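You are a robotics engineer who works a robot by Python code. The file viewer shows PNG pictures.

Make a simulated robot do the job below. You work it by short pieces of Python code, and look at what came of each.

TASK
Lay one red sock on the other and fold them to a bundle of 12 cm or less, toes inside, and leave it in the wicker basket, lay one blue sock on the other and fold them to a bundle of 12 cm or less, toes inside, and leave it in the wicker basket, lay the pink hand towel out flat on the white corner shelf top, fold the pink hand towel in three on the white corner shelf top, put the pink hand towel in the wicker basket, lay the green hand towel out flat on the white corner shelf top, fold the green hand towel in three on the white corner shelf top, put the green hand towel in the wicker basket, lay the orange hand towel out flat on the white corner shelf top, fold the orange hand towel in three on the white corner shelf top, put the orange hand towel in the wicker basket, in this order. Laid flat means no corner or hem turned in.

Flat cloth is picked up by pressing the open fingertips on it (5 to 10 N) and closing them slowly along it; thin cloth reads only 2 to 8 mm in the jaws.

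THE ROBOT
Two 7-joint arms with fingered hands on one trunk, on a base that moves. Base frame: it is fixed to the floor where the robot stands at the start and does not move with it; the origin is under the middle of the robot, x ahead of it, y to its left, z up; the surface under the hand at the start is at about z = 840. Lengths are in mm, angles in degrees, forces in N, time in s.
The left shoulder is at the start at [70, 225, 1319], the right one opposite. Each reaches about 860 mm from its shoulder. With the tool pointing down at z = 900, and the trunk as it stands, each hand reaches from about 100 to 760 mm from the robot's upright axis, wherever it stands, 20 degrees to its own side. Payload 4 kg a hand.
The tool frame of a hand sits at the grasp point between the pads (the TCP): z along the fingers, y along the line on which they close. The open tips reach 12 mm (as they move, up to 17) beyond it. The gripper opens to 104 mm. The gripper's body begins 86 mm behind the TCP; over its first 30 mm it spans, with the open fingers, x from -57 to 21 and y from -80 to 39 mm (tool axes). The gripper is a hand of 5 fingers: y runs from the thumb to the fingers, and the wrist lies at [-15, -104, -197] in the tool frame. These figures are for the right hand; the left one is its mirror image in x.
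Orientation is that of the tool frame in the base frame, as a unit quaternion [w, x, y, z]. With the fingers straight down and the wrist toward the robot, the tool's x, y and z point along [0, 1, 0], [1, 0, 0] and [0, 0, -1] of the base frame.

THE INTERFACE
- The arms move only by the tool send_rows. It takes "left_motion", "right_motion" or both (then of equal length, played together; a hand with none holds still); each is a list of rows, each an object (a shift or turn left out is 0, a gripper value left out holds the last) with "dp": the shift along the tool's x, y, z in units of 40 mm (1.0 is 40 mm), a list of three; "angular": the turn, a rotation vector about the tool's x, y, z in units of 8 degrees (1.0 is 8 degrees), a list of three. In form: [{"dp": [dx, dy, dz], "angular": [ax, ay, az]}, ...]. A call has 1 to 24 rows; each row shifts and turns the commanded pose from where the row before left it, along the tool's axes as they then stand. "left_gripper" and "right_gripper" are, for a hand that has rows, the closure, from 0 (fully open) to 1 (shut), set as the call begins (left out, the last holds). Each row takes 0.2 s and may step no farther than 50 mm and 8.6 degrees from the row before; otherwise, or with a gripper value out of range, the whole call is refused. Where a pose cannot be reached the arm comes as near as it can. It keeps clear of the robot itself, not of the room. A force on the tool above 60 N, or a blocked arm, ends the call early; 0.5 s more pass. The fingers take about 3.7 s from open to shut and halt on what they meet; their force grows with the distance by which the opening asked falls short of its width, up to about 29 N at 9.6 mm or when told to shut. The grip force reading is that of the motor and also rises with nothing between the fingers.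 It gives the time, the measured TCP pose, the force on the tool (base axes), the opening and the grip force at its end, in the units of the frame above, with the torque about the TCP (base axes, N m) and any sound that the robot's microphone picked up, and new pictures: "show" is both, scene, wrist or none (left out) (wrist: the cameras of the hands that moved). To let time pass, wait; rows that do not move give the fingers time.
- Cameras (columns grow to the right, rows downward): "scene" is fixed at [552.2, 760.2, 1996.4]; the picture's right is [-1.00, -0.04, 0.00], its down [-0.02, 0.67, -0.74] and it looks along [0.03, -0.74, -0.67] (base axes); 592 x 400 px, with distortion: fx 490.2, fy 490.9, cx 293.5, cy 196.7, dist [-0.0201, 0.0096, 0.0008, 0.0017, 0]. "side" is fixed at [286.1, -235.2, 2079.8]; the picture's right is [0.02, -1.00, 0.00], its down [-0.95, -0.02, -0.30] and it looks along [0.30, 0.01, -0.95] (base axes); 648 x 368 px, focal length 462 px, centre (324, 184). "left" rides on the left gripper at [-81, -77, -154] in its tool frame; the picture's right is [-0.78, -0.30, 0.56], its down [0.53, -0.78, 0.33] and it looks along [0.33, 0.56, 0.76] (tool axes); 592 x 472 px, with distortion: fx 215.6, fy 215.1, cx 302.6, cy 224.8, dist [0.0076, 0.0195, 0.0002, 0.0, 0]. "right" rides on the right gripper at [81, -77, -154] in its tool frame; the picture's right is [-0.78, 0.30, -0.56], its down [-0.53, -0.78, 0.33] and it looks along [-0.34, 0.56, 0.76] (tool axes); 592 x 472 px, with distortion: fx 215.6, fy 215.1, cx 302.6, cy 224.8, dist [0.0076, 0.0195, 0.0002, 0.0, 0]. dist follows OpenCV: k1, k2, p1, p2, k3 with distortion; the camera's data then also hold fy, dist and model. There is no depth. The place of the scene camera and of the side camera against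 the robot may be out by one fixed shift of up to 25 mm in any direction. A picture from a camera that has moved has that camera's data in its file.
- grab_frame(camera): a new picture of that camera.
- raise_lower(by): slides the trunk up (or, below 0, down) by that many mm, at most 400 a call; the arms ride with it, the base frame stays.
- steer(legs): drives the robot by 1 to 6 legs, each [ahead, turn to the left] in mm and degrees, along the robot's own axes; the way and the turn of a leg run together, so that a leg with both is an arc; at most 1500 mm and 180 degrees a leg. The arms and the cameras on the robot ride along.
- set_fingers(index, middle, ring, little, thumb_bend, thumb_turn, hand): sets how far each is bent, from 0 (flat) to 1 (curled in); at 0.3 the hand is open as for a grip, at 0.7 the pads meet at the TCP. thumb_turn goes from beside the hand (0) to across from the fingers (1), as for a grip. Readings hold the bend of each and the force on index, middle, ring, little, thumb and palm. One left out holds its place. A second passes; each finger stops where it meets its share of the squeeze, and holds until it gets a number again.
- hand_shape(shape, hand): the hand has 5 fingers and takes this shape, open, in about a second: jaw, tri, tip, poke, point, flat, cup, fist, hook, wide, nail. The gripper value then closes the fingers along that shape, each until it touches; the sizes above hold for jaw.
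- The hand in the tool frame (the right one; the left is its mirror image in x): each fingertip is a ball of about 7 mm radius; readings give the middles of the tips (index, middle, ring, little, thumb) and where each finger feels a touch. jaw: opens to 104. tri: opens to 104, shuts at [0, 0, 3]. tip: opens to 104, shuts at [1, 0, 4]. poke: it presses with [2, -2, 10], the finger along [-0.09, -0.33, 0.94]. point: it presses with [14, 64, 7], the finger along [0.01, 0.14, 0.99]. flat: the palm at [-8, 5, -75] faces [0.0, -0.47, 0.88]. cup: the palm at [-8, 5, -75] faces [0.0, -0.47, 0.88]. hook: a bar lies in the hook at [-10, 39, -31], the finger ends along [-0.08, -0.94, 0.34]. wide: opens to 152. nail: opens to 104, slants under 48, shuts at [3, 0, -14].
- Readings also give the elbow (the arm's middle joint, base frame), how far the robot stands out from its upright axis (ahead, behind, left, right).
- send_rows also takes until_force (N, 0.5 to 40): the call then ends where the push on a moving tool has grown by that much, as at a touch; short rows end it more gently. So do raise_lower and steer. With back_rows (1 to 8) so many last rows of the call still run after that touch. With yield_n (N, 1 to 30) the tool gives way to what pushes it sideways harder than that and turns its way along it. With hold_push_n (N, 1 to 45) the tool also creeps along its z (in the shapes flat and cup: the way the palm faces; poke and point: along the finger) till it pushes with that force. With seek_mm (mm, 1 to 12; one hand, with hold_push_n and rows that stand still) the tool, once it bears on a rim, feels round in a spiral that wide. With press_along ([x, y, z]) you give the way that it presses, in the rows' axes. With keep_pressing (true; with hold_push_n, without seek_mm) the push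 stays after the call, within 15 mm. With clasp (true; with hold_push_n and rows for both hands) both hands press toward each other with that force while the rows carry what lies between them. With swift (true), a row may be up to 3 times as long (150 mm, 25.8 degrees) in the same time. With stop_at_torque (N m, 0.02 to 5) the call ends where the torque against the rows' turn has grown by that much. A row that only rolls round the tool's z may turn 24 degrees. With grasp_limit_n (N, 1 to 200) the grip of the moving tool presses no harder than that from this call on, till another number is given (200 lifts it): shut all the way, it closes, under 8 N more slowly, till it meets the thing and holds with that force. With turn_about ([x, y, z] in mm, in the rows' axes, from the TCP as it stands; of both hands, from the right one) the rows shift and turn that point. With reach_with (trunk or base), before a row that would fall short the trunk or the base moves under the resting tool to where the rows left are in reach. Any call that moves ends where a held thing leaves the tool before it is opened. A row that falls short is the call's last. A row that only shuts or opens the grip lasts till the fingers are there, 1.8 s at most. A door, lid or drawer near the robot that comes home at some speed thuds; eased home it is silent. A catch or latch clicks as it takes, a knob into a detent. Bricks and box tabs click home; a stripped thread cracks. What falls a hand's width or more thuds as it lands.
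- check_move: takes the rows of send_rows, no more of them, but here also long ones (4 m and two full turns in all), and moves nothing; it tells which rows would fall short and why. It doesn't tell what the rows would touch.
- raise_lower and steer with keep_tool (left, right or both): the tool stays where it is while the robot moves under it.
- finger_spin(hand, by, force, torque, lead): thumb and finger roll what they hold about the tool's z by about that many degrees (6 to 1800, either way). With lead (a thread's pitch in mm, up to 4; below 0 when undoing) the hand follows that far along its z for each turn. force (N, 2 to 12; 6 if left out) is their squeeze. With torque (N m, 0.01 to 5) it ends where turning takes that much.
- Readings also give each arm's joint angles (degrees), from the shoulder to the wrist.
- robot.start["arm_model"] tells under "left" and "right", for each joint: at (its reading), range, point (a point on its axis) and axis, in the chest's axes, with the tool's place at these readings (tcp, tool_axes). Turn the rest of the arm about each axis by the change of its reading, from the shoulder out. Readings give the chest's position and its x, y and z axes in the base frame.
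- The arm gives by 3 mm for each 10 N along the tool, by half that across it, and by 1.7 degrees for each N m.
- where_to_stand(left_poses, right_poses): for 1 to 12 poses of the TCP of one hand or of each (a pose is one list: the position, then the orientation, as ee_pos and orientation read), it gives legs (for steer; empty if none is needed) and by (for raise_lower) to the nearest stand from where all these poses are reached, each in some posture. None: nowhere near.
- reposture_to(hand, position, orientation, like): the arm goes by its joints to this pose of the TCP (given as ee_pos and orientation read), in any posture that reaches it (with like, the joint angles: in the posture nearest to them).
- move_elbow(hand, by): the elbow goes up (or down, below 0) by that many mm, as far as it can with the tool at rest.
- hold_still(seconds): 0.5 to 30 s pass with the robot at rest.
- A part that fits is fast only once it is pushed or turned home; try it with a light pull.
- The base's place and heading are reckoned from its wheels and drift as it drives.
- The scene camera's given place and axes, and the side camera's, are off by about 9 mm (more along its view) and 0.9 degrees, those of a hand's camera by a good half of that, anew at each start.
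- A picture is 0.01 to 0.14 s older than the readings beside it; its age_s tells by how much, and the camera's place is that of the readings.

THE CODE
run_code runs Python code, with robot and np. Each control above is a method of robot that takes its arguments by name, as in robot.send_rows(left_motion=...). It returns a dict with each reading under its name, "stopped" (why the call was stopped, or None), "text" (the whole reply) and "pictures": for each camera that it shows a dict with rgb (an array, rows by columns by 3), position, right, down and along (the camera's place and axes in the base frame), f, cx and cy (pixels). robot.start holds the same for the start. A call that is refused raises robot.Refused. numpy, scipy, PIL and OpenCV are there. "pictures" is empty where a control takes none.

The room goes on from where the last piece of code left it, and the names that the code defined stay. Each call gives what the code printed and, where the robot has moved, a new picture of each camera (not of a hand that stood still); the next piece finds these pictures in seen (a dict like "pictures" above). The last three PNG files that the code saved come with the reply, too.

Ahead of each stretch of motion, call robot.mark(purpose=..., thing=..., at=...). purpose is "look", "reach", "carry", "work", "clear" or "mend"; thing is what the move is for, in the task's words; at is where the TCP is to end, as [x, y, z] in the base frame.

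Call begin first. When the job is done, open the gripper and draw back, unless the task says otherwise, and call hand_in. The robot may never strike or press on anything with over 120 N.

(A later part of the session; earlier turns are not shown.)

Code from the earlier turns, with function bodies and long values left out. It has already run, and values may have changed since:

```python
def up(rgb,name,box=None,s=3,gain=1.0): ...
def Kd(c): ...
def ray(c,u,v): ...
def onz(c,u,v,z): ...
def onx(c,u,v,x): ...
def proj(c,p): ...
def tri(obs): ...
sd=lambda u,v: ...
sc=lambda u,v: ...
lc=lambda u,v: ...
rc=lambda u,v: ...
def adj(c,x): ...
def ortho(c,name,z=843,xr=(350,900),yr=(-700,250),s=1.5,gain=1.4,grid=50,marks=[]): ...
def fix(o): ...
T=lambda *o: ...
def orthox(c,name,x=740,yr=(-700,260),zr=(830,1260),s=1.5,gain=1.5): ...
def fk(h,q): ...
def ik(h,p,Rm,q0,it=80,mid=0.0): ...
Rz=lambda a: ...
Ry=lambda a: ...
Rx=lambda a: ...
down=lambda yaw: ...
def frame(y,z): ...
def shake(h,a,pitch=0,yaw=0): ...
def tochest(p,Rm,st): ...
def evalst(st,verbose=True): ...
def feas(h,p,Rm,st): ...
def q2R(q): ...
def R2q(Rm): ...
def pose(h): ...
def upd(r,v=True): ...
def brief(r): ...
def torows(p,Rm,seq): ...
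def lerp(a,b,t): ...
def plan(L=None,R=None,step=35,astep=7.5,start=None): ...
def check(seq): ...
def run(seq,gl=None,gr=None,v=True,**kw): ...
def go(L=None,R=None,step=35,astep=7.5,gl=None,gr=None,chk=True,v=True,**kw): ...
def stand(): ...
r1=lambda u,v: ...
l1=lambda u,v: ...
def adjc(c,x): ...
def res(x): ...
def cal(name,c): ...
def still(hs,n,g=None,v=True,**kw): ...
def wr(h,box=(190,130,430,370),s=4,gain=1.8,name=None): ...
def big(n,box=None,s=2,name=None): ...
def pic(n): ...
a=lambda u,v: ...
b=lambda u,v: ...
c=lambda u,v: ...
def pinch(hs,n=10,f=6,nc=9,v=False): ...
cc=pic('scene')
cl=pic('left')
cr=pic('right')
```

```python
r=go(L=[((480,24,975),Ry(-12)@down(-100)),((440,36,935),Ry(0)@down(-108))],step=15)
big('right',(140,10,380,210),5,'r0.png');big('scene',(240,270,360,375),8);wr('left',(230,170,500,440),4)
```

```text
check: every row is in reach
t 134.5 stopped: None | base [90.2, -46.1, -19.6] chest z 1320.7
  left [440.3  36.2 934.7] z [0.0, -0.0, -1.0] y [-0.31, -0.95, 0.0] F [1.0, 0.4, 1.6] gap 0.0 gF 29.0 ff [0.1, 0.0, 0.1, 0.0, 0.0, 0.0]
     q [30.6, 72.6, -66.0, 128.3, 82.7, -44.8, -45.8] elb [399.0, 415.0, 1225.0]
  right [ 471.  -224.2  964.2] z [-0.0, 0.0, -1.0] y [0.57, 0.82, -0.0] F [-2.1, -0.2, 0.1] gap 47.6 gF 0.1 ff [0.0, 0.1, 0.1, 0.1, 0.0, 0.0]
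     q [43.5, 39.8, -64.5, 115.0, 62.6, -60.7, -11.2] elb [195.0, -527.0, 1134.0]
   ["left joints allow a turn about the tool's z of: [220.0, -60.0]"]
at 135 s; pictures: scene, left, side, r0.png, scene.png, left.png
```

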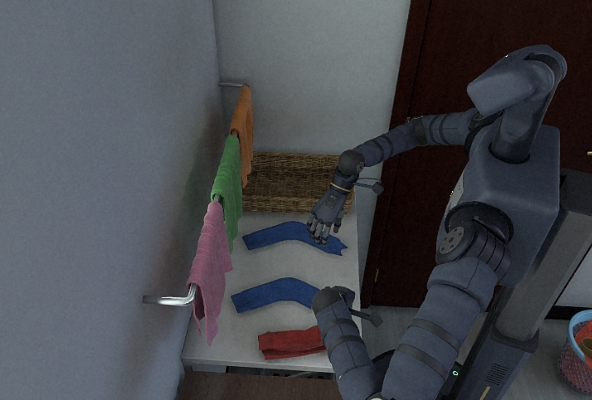

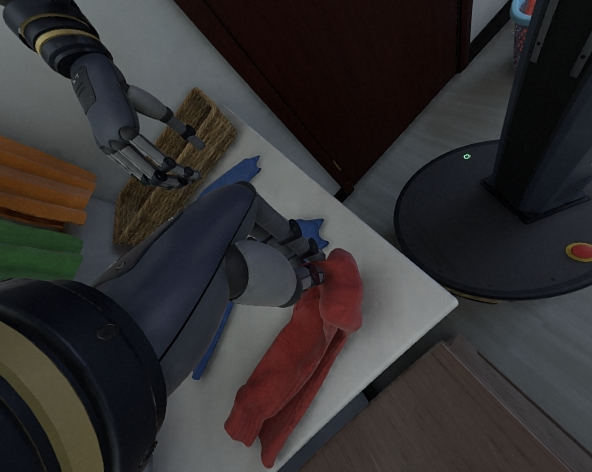

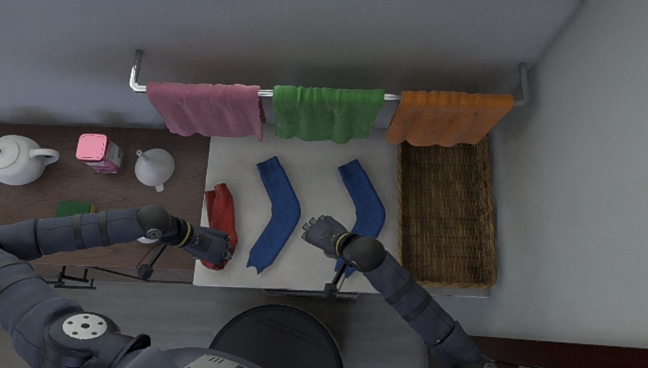

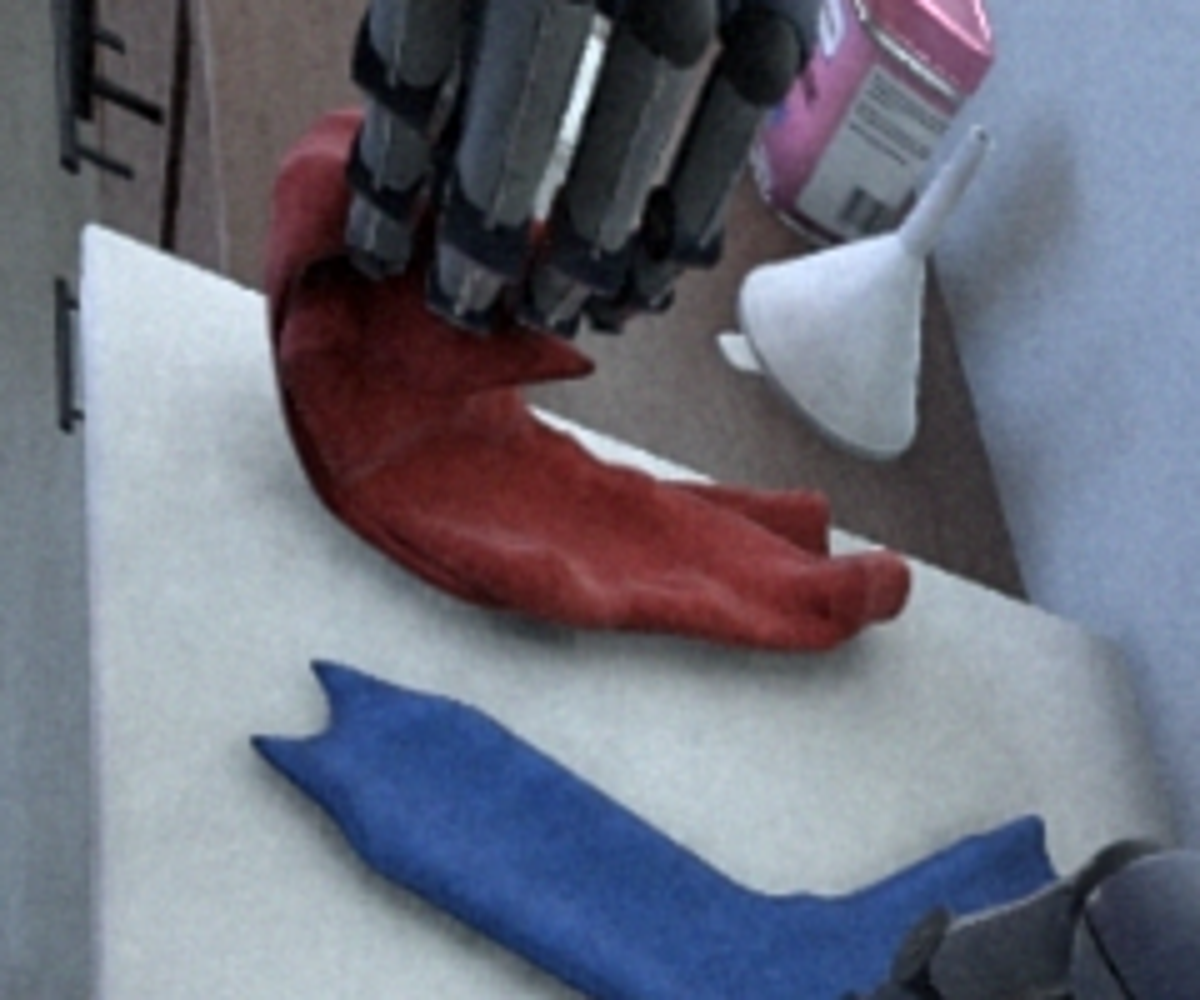

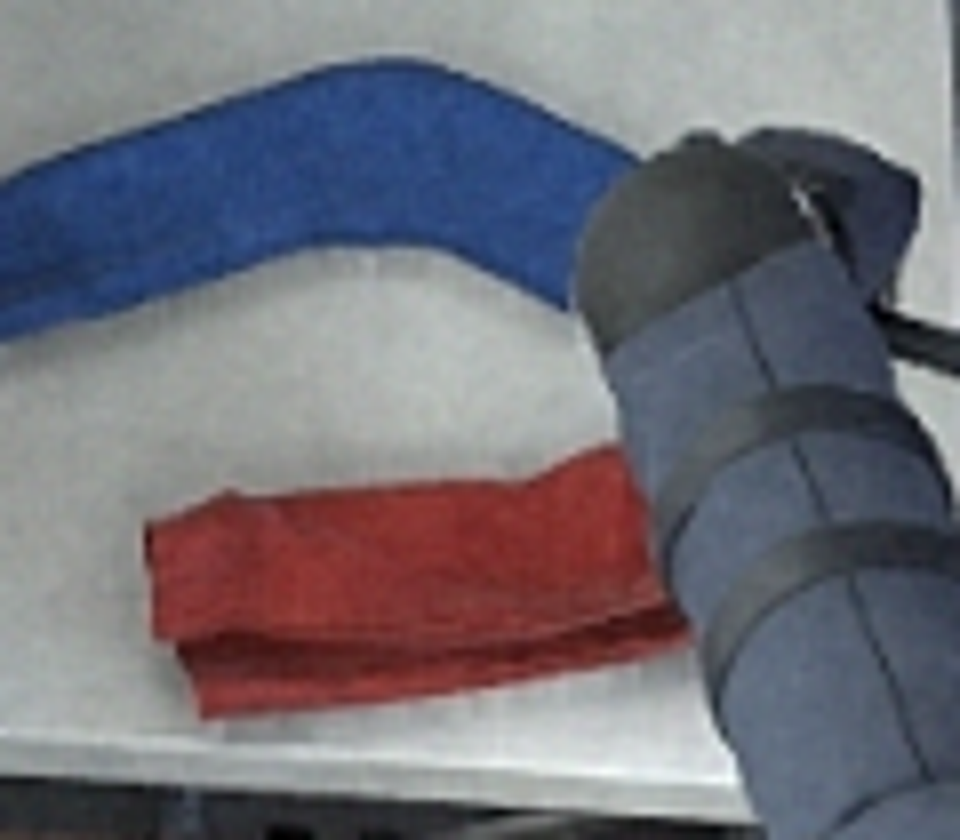

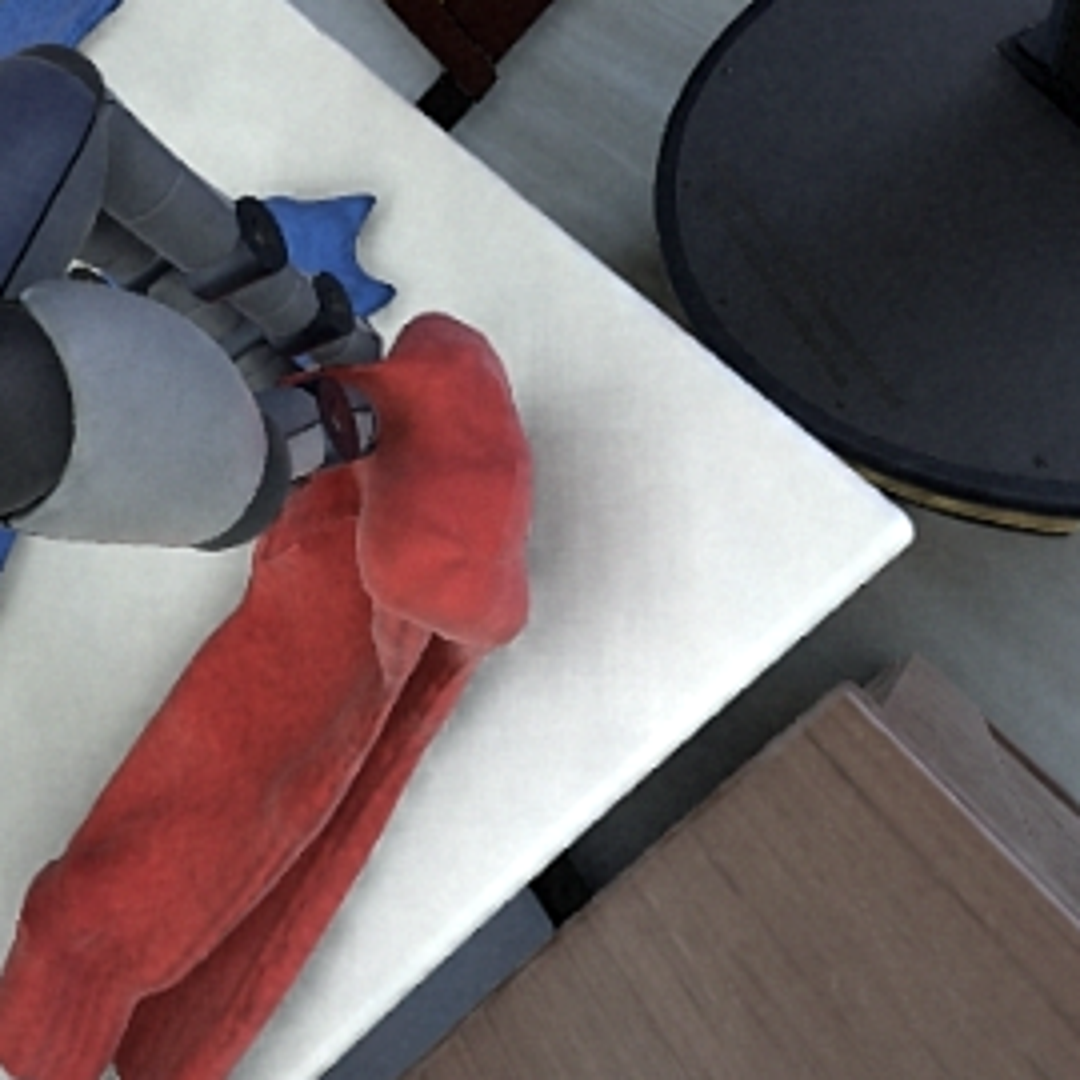

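```python
robot.mark(purpose='work',thing='red socks',at=[502,48,866])
r=go(L=[((462,40,915),down(-100)),((488,45,888),down(-92)),((503,48,866),down(-88))],step=12,v=False)
big('right',(140,10,380,210),5,'r0.png')
r=still(['left'],4,.6,v=False)
r=go(L=[((505,48,900),None),((560,55,945),down(-85))],step=[12,22])
big('right',(140,10,380,210),5);ortho(pic('left'),'o1.png',z=850,xr=(400,700),yr=(-40,150),s=4,gain=1.8,grid=20);
```

```text
check: every row is in reach
check: every row is in reach
t 141.1 stopped: None | base [90.2, -46.1, -19.6] chest z 1320.1
  left [559.9  55.2 944.2] z [-0.0, 0.0, -1.0] y [0.08, -1.0, -0.0] F [0.5, 1.0, 0.4] gap 41.8 gF 0.1 ff [0.1, 0.1, 0.1, 0.1, 0.0, 0.0]
     q [35.9, 72.6, -61.9, 115.1, 87.3, -42.1, -35.5] elb [408.0, 412.0, 1232.0]
  right [ 471.  -224.2  964.2] z [-0.0, 0.0, -1.0] y [0.57, 0.82, -0.0] F [-2.6, -0.3, 0.3] gap 47.6 gF 0.1 ff [0.0, 0.0, 0.0, 0.0, 0.0, 0.0]
     q [43.5, 39.8, -64.5, 115.0, 62.7, -60.7, -11.1] elb [195.0, -528.0, 1134.0]
   ["left joints allow a turn about the tool's z of: [180.0, -120.0]"]
at 141 s; pictures: scene, left, side, r0.png, right.png, o1.png
```

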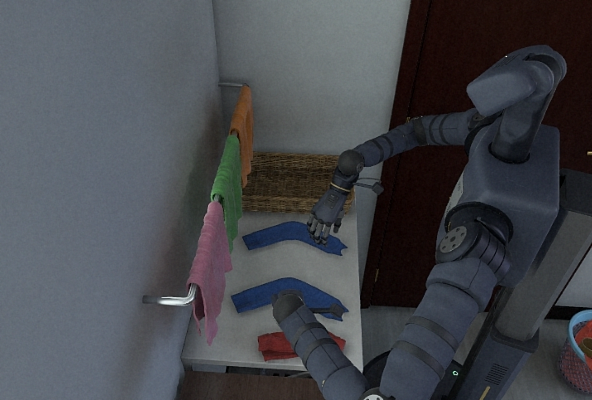

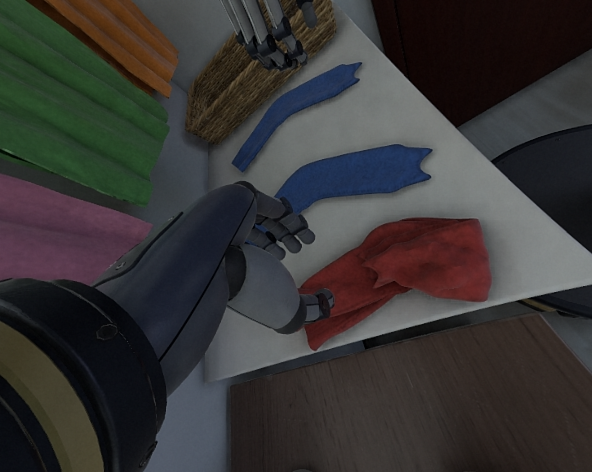

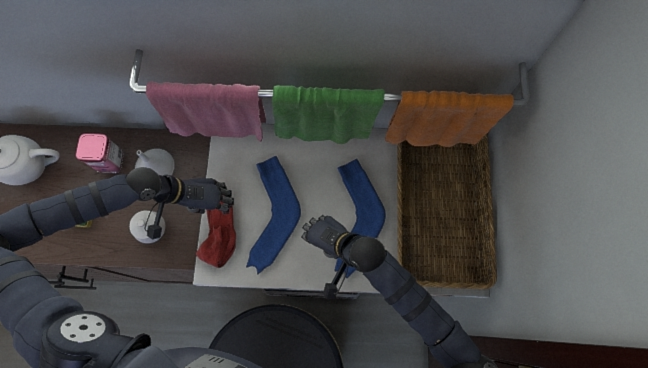

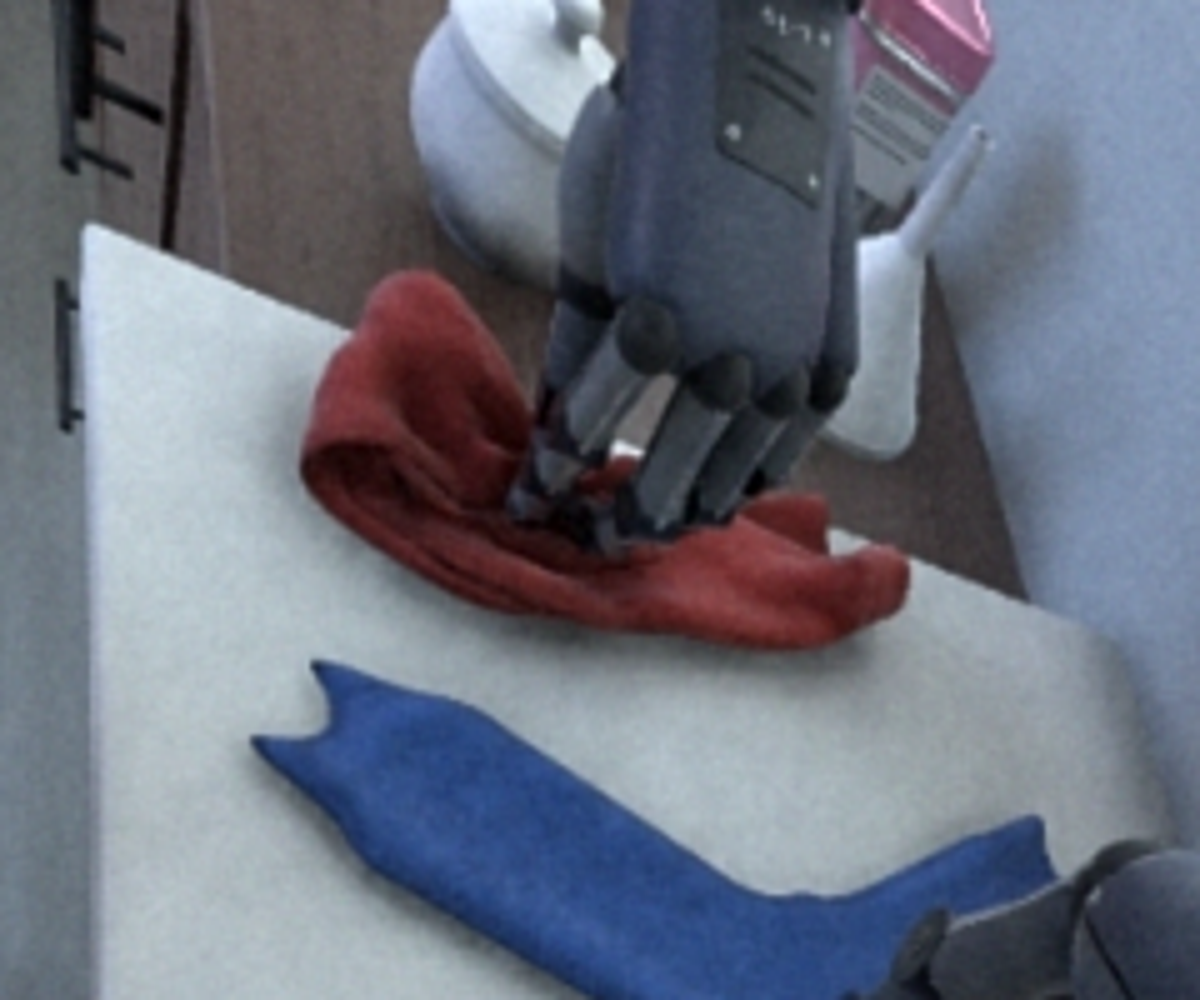

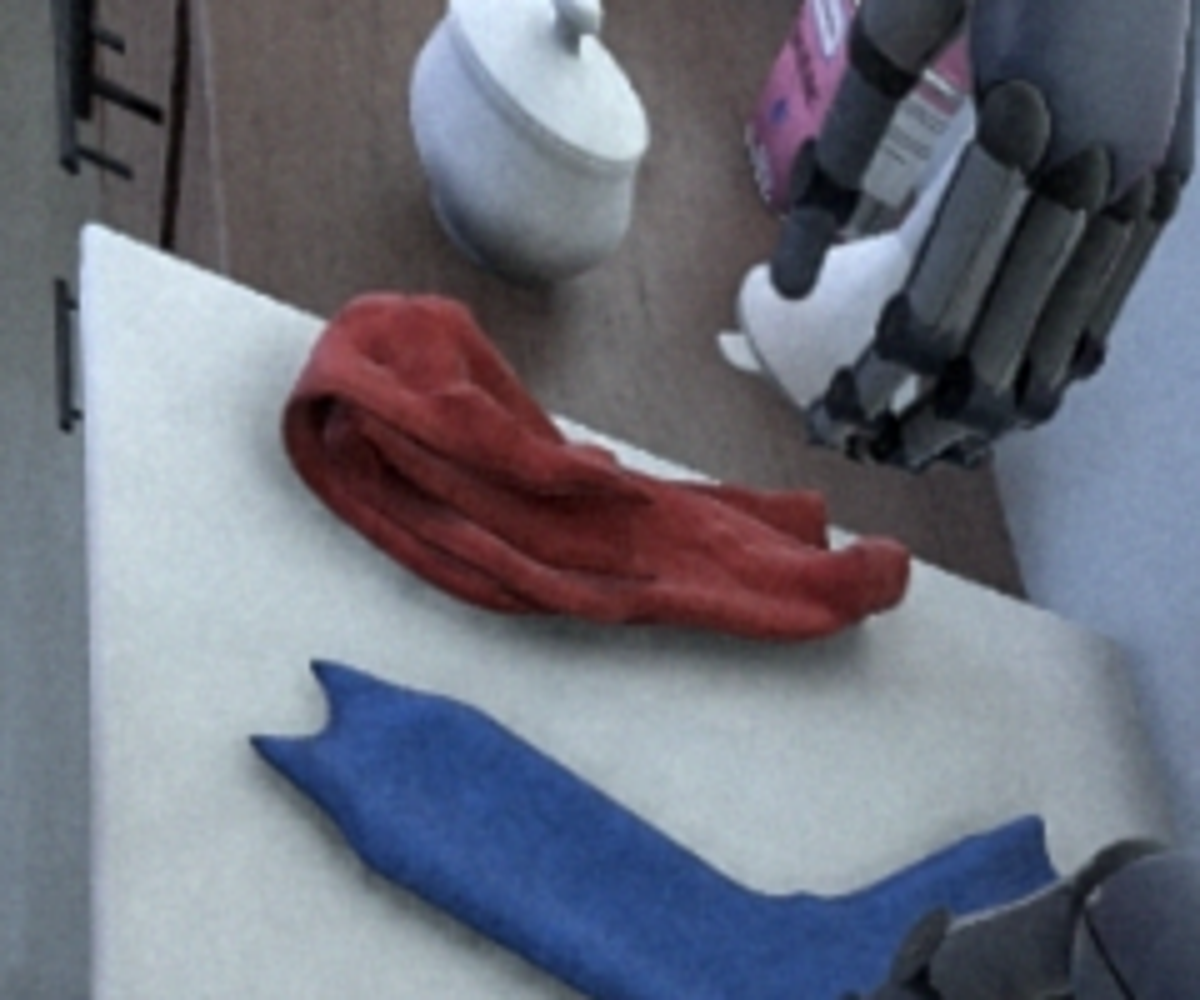

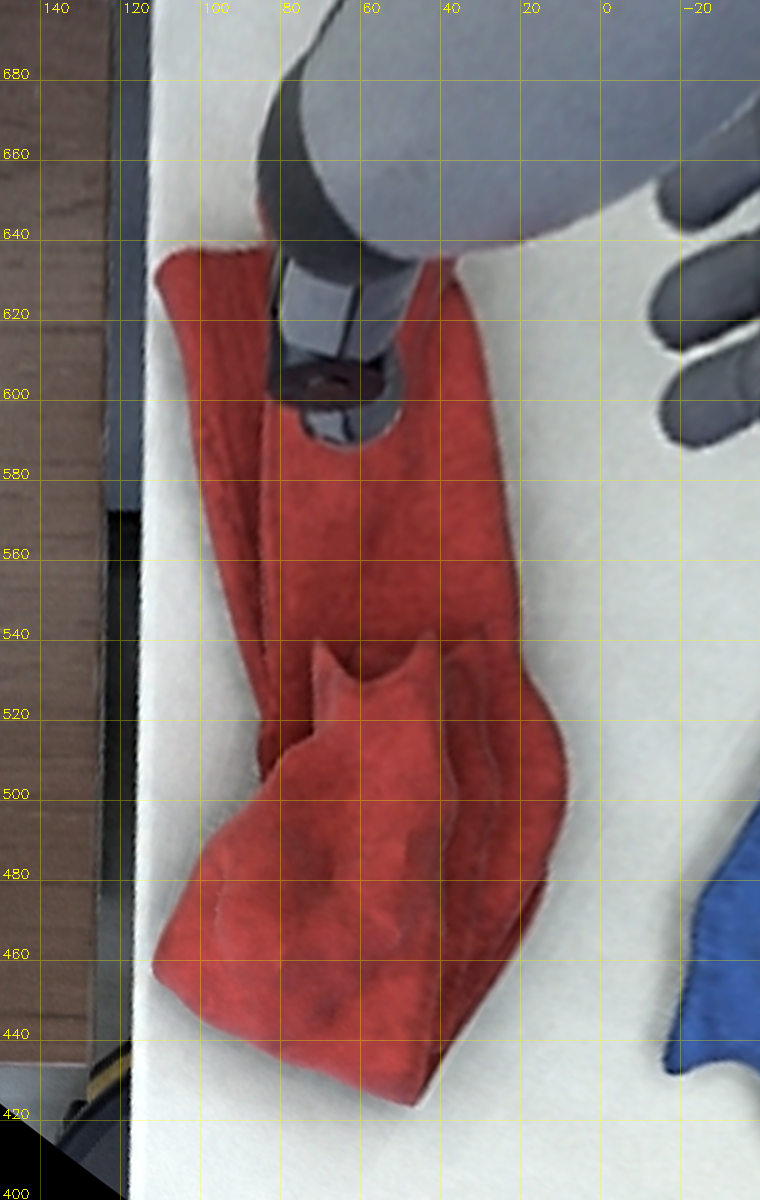

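```python
robot.mark(purpose='reach',thing='red socks',at=[619,70,854])
r=go(L=[((610,68,905),down(-84)),((619,70,870),down(-84))],step=[22,16],gl=.58,v=False)
pinch(['left'],nc=10)
robot.mark(purpose='work',thing='red socks',at=[452,68,888])
r=go(L=[((615,69,880),Ry(-6)@down(-84)),((585,64,918),Ry(-25)@down(-88)),((535,60,942),Ry(-45)@down(-94))],step=[10,14,16])
big('right',(140,10,380,210),5);wr('left',(230,170,500,440),4)
```

```text
check: every row is in reach
pressed [([619.8, 69.5, 853.8], [0.0, 0.7, 6.0])]
shut [([-5.3, 5.2, 5.4], [11.7, 2.5, 5.5], [0.0, -12.0, 4.0])]
check: every row is in reach
t 153.6 stopped: None | base [90.2, -46.1, -19.6] chest z 1320.1
  left [534.7  61.2 939.3] z [0.7, -0.0, -0.71] y [-0.05, -1.0, -0.05] F [-0.7, 0.6, -0.3] gap 0.0 gF 28.9 ff [0.0, 0.0, 0.1, 0.0, 0.1, 0.0]
     q [-7.2, 74.5, -42.8, 134.0, -10.3, -30.4, 5.0] elb [340.0, 441.0, 1218.0]
  right [ 471.1 -224.2  964.2] z [-0.0, 0.0, -1.0] y [0.57, 0.82, -0.0] F [-3.3, 0.5, -0.3] gap 47.6 gF 0.1 ff [0.0, 0.0, 0.1, 0.0, 0.1, 0.1]
     q [43.5, 39.8, -64.5, 115.0, 62.7, -60.7, -11.1] elb [195.0, -528.0, 1134.0]
   ["left joints allow a turn about the tool's z of: [190.0, -120.0]"]
at 155 s; pictures: scene, left, side, right.png, left.png
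```

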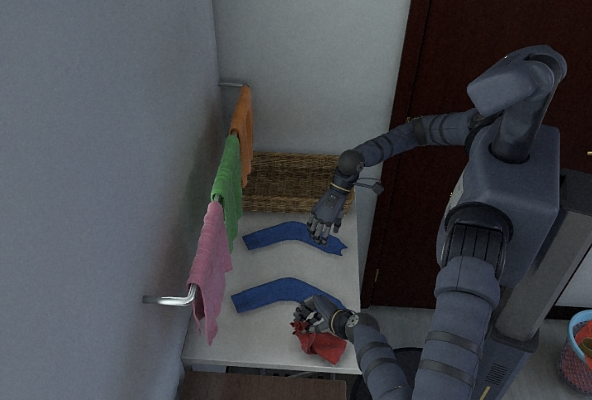

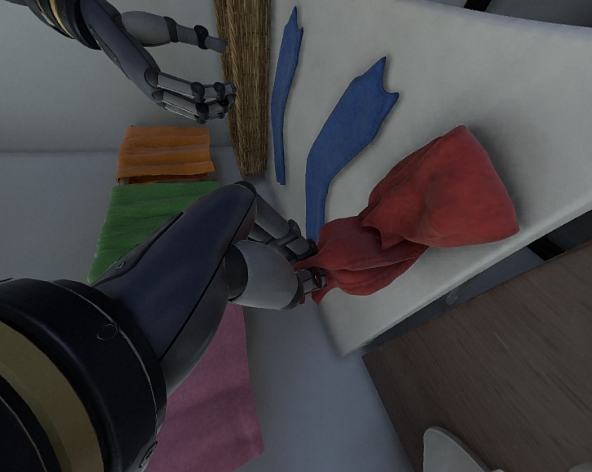

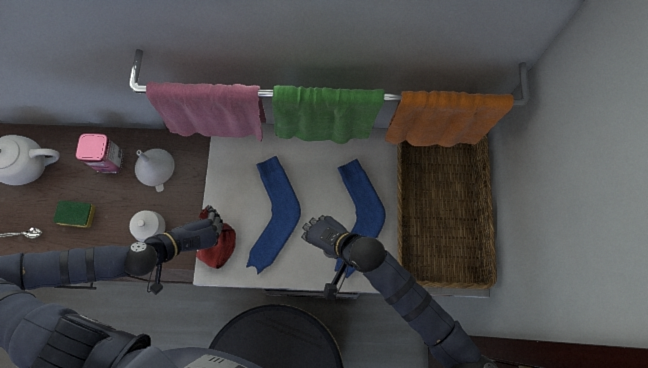

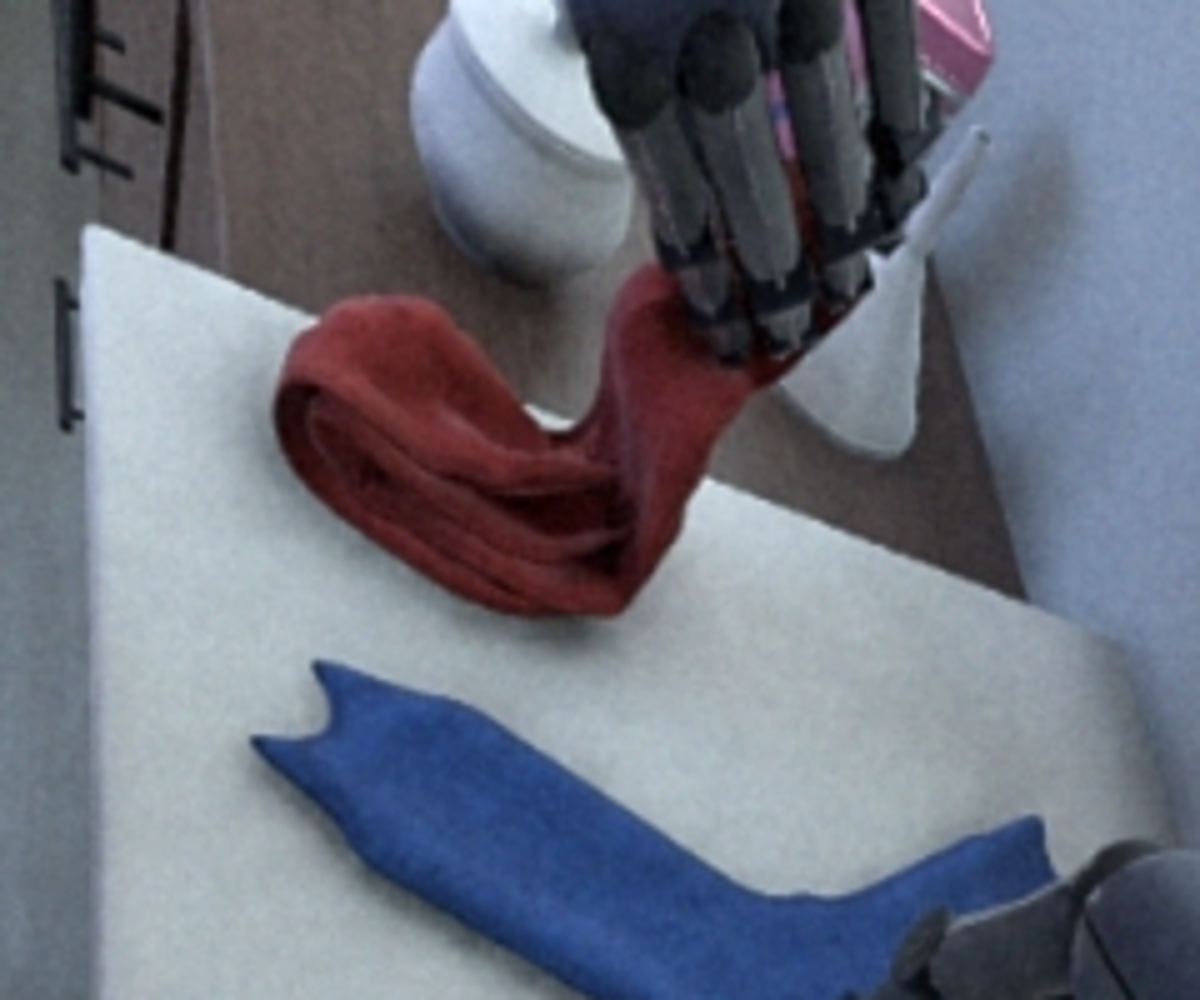

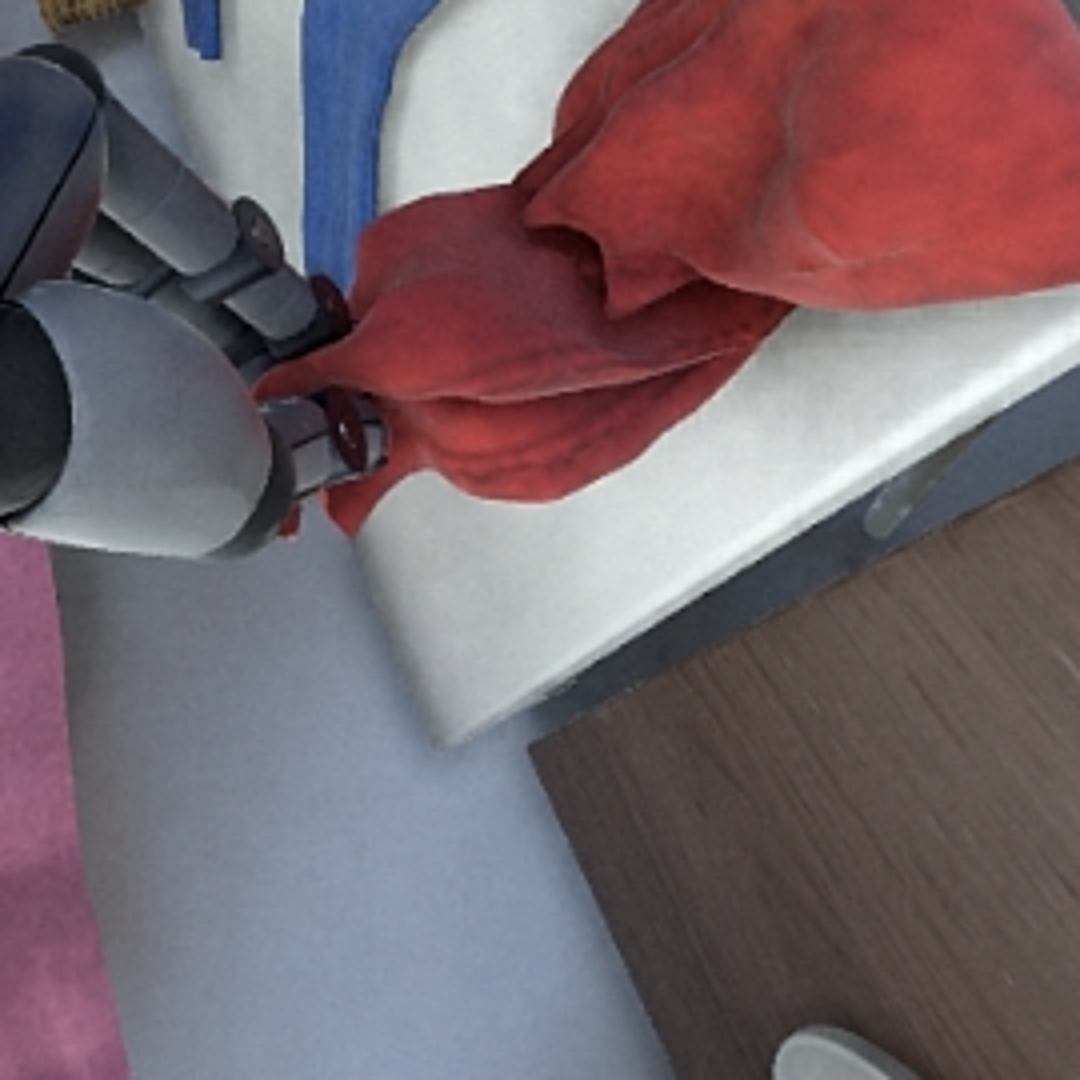

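```python
r=go(L=[((492,61,932),Ry(-62)@down(-98)),((462,64,910),Ry(-75)@down(-102)),((448,66,888),Ry(-84)@down(-104))],step=12)
big('right',(130,10,330,180),6);big('side',(180,190,270,300),9);wr('left',(230,120,560,440),3.3)
```

```text
check: every row is in reach
t 159.1 stopped: None | base [90.2, -46.1, -19.6] chest z 1319.7
  left [448.2  65.9 887.7] z [0.99, -0.01, -0.1] y [-0.03, -0.97, -0.24] F [1.3, -2.8, 1.1] gap 0.0 gF 28.6 ff [0.0, 0.0, 0.0, 0.0, 0.1, 0.0]
     q [-32.3, 51.2, -46.4, 116.1, -99.6, -44.6, 24.3] elb [217.0, 414.0, 1128.0]
  right [ 470.7 -224.2  964.4] z [-0.0, 0.0, -1.0] y [0.57, 0.82, 0.0] F [-3.6, 0.4, -0.4] gap 47.6 gF 0.1 ff [0.0, 0.0, 0.0, 0.0, 0.0, 0.0]
     q [43.6, 39.8, -64.5, 115.1, 62.7, -60.8, -11.1] elb [195.0, -528.0, 1134.0]
   ["left joints allow a turn about the tool's z of: [180.0, -150.0]"]
at 160 s; pictures: scene, left, side, right.png, side.png, left.png
```

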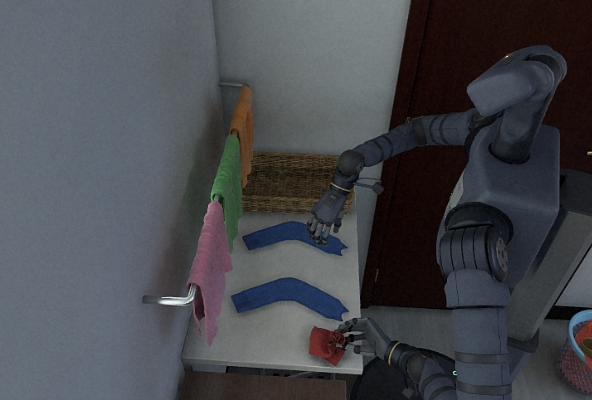

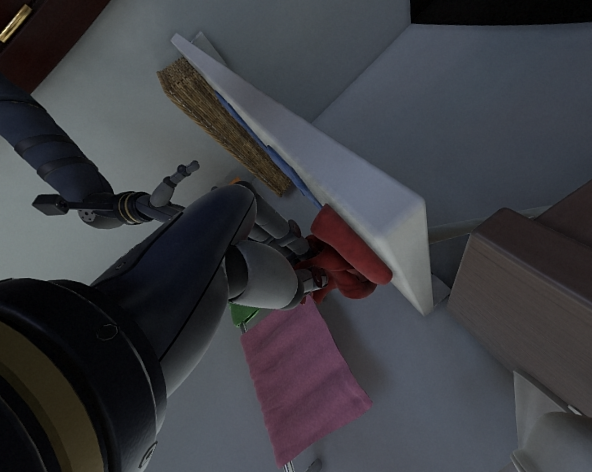

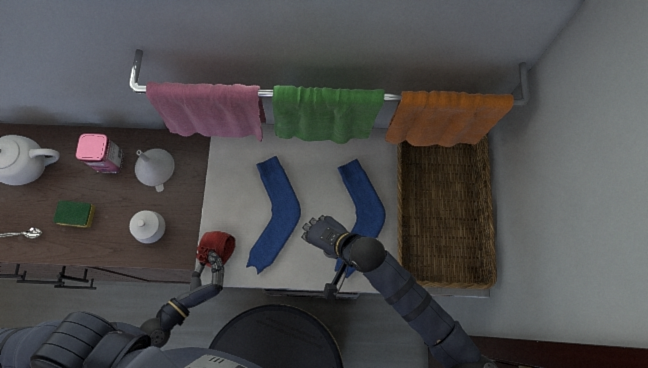

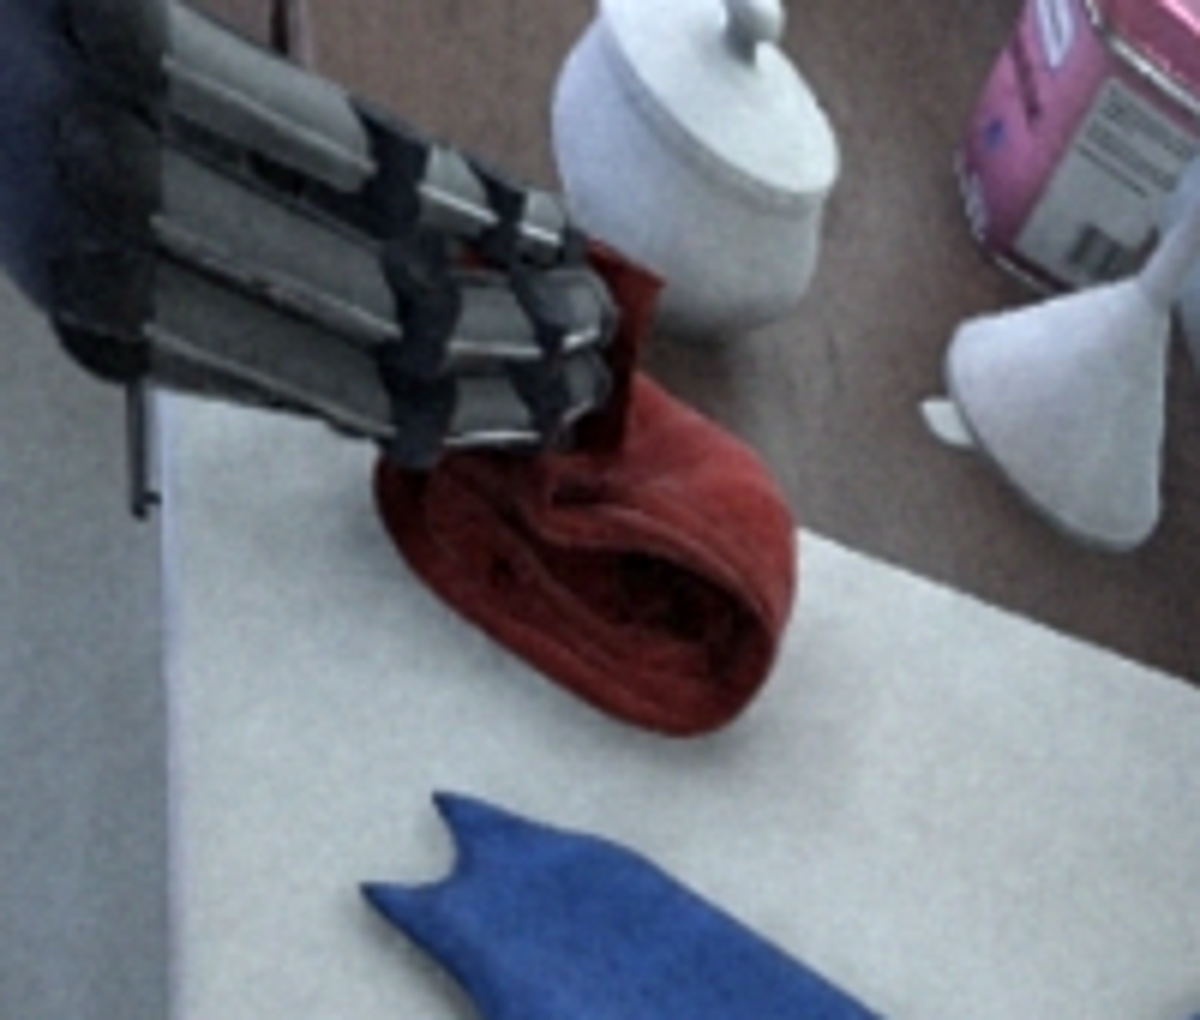

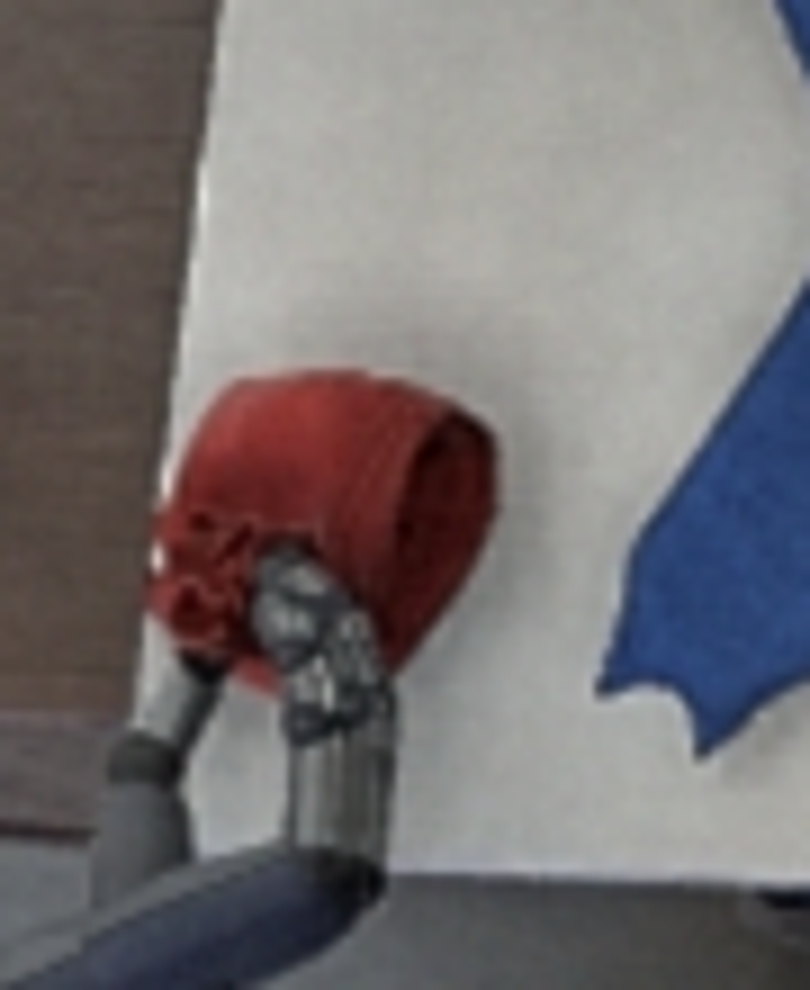

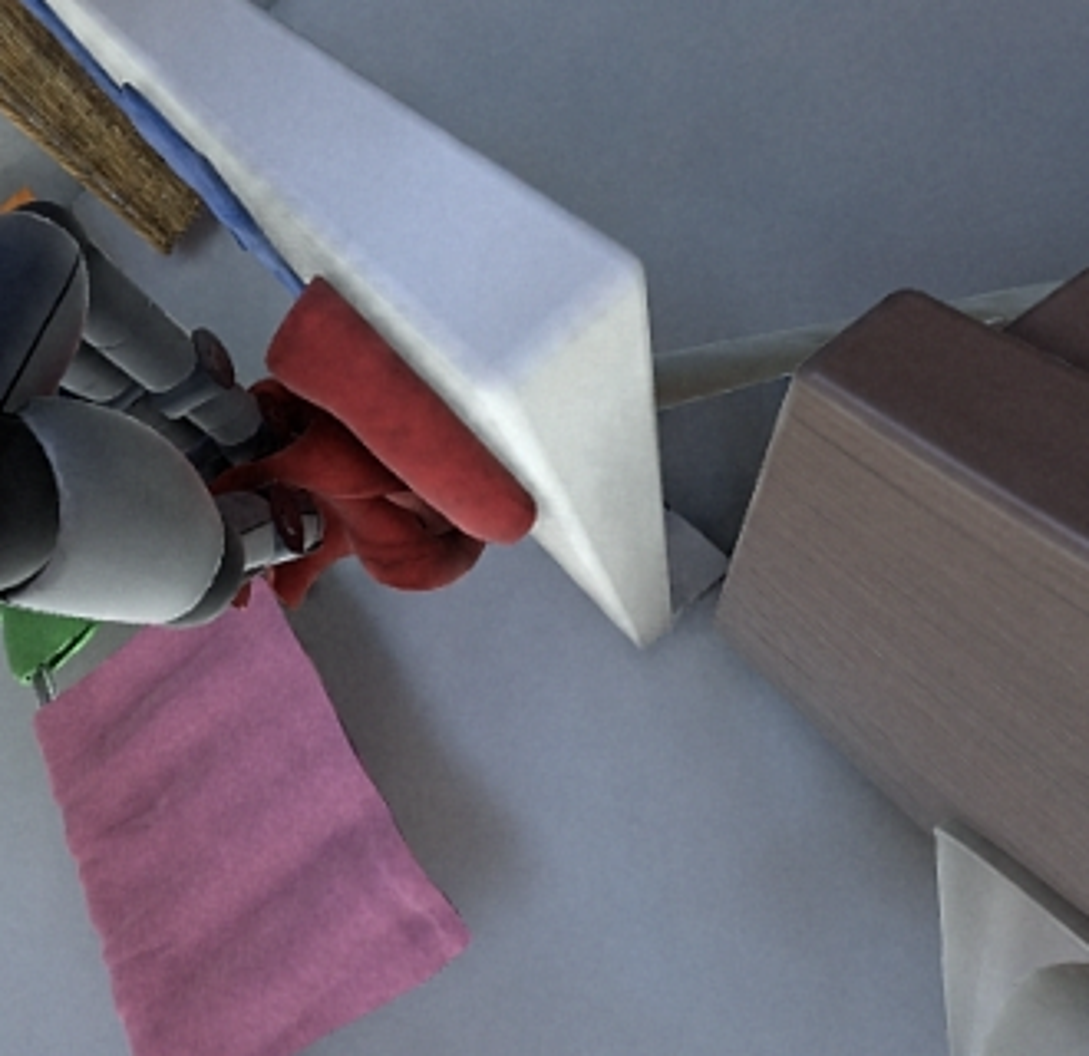

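```python
robot.mark(purpose='clear',thing='red socks',at=[470,130,1010])
r=still(['left'],7,.45,v=False)
r=go(L=[((432,66,915),Ry(-80)@down(-104)),((440,80,960),Ry(-55)@down(-98))],step=[10,16])
big('right',(130,10,330,180),6);big('side',(180,190,270,300),9);wr('left',(280,120,592,440),3.3)
```

```text
check: every row is in reach
t 163.8 stopped: None | base [90.2, -46.1, -19.6] chest z 1319.7
  left [440.5  80.4 958.2] z [0.83, 0.0, -0.56] y [-0.08, -0.99, -0.12] F [2.3, -0.6, -1.6] gap 57.1 gF 0.1 ff [0.0, 0.0, 0.0, 0.1, 0.0, 0.0]
     q [-39.3, 74.4, -35.6, 144.0, -53.2, -42.1, 16.9] elb [291.0, 459.0, 1232.0]
  right [ 471.1 -224.4  964. ] z [-0.0, 0.0, -1.0] y [0.57, 0.82, -0.0] F [-3.6, 0.3, -0.4] gap 47.6 gF 0.1 ff [0.0, 0.0, 0.0, 0.1, 0.1, 0.0]
     q [43.6, 39.8, -64.5, 115.1, 62.7, -60.8, -11.1] elb [195.0, -528.0, 1133.0]
   ["left joints allow a turn about the tool's z of: [0.0, -210.0]"]
at 164 s; pictures: scene, left, side, right.png, side.png, left.png
```

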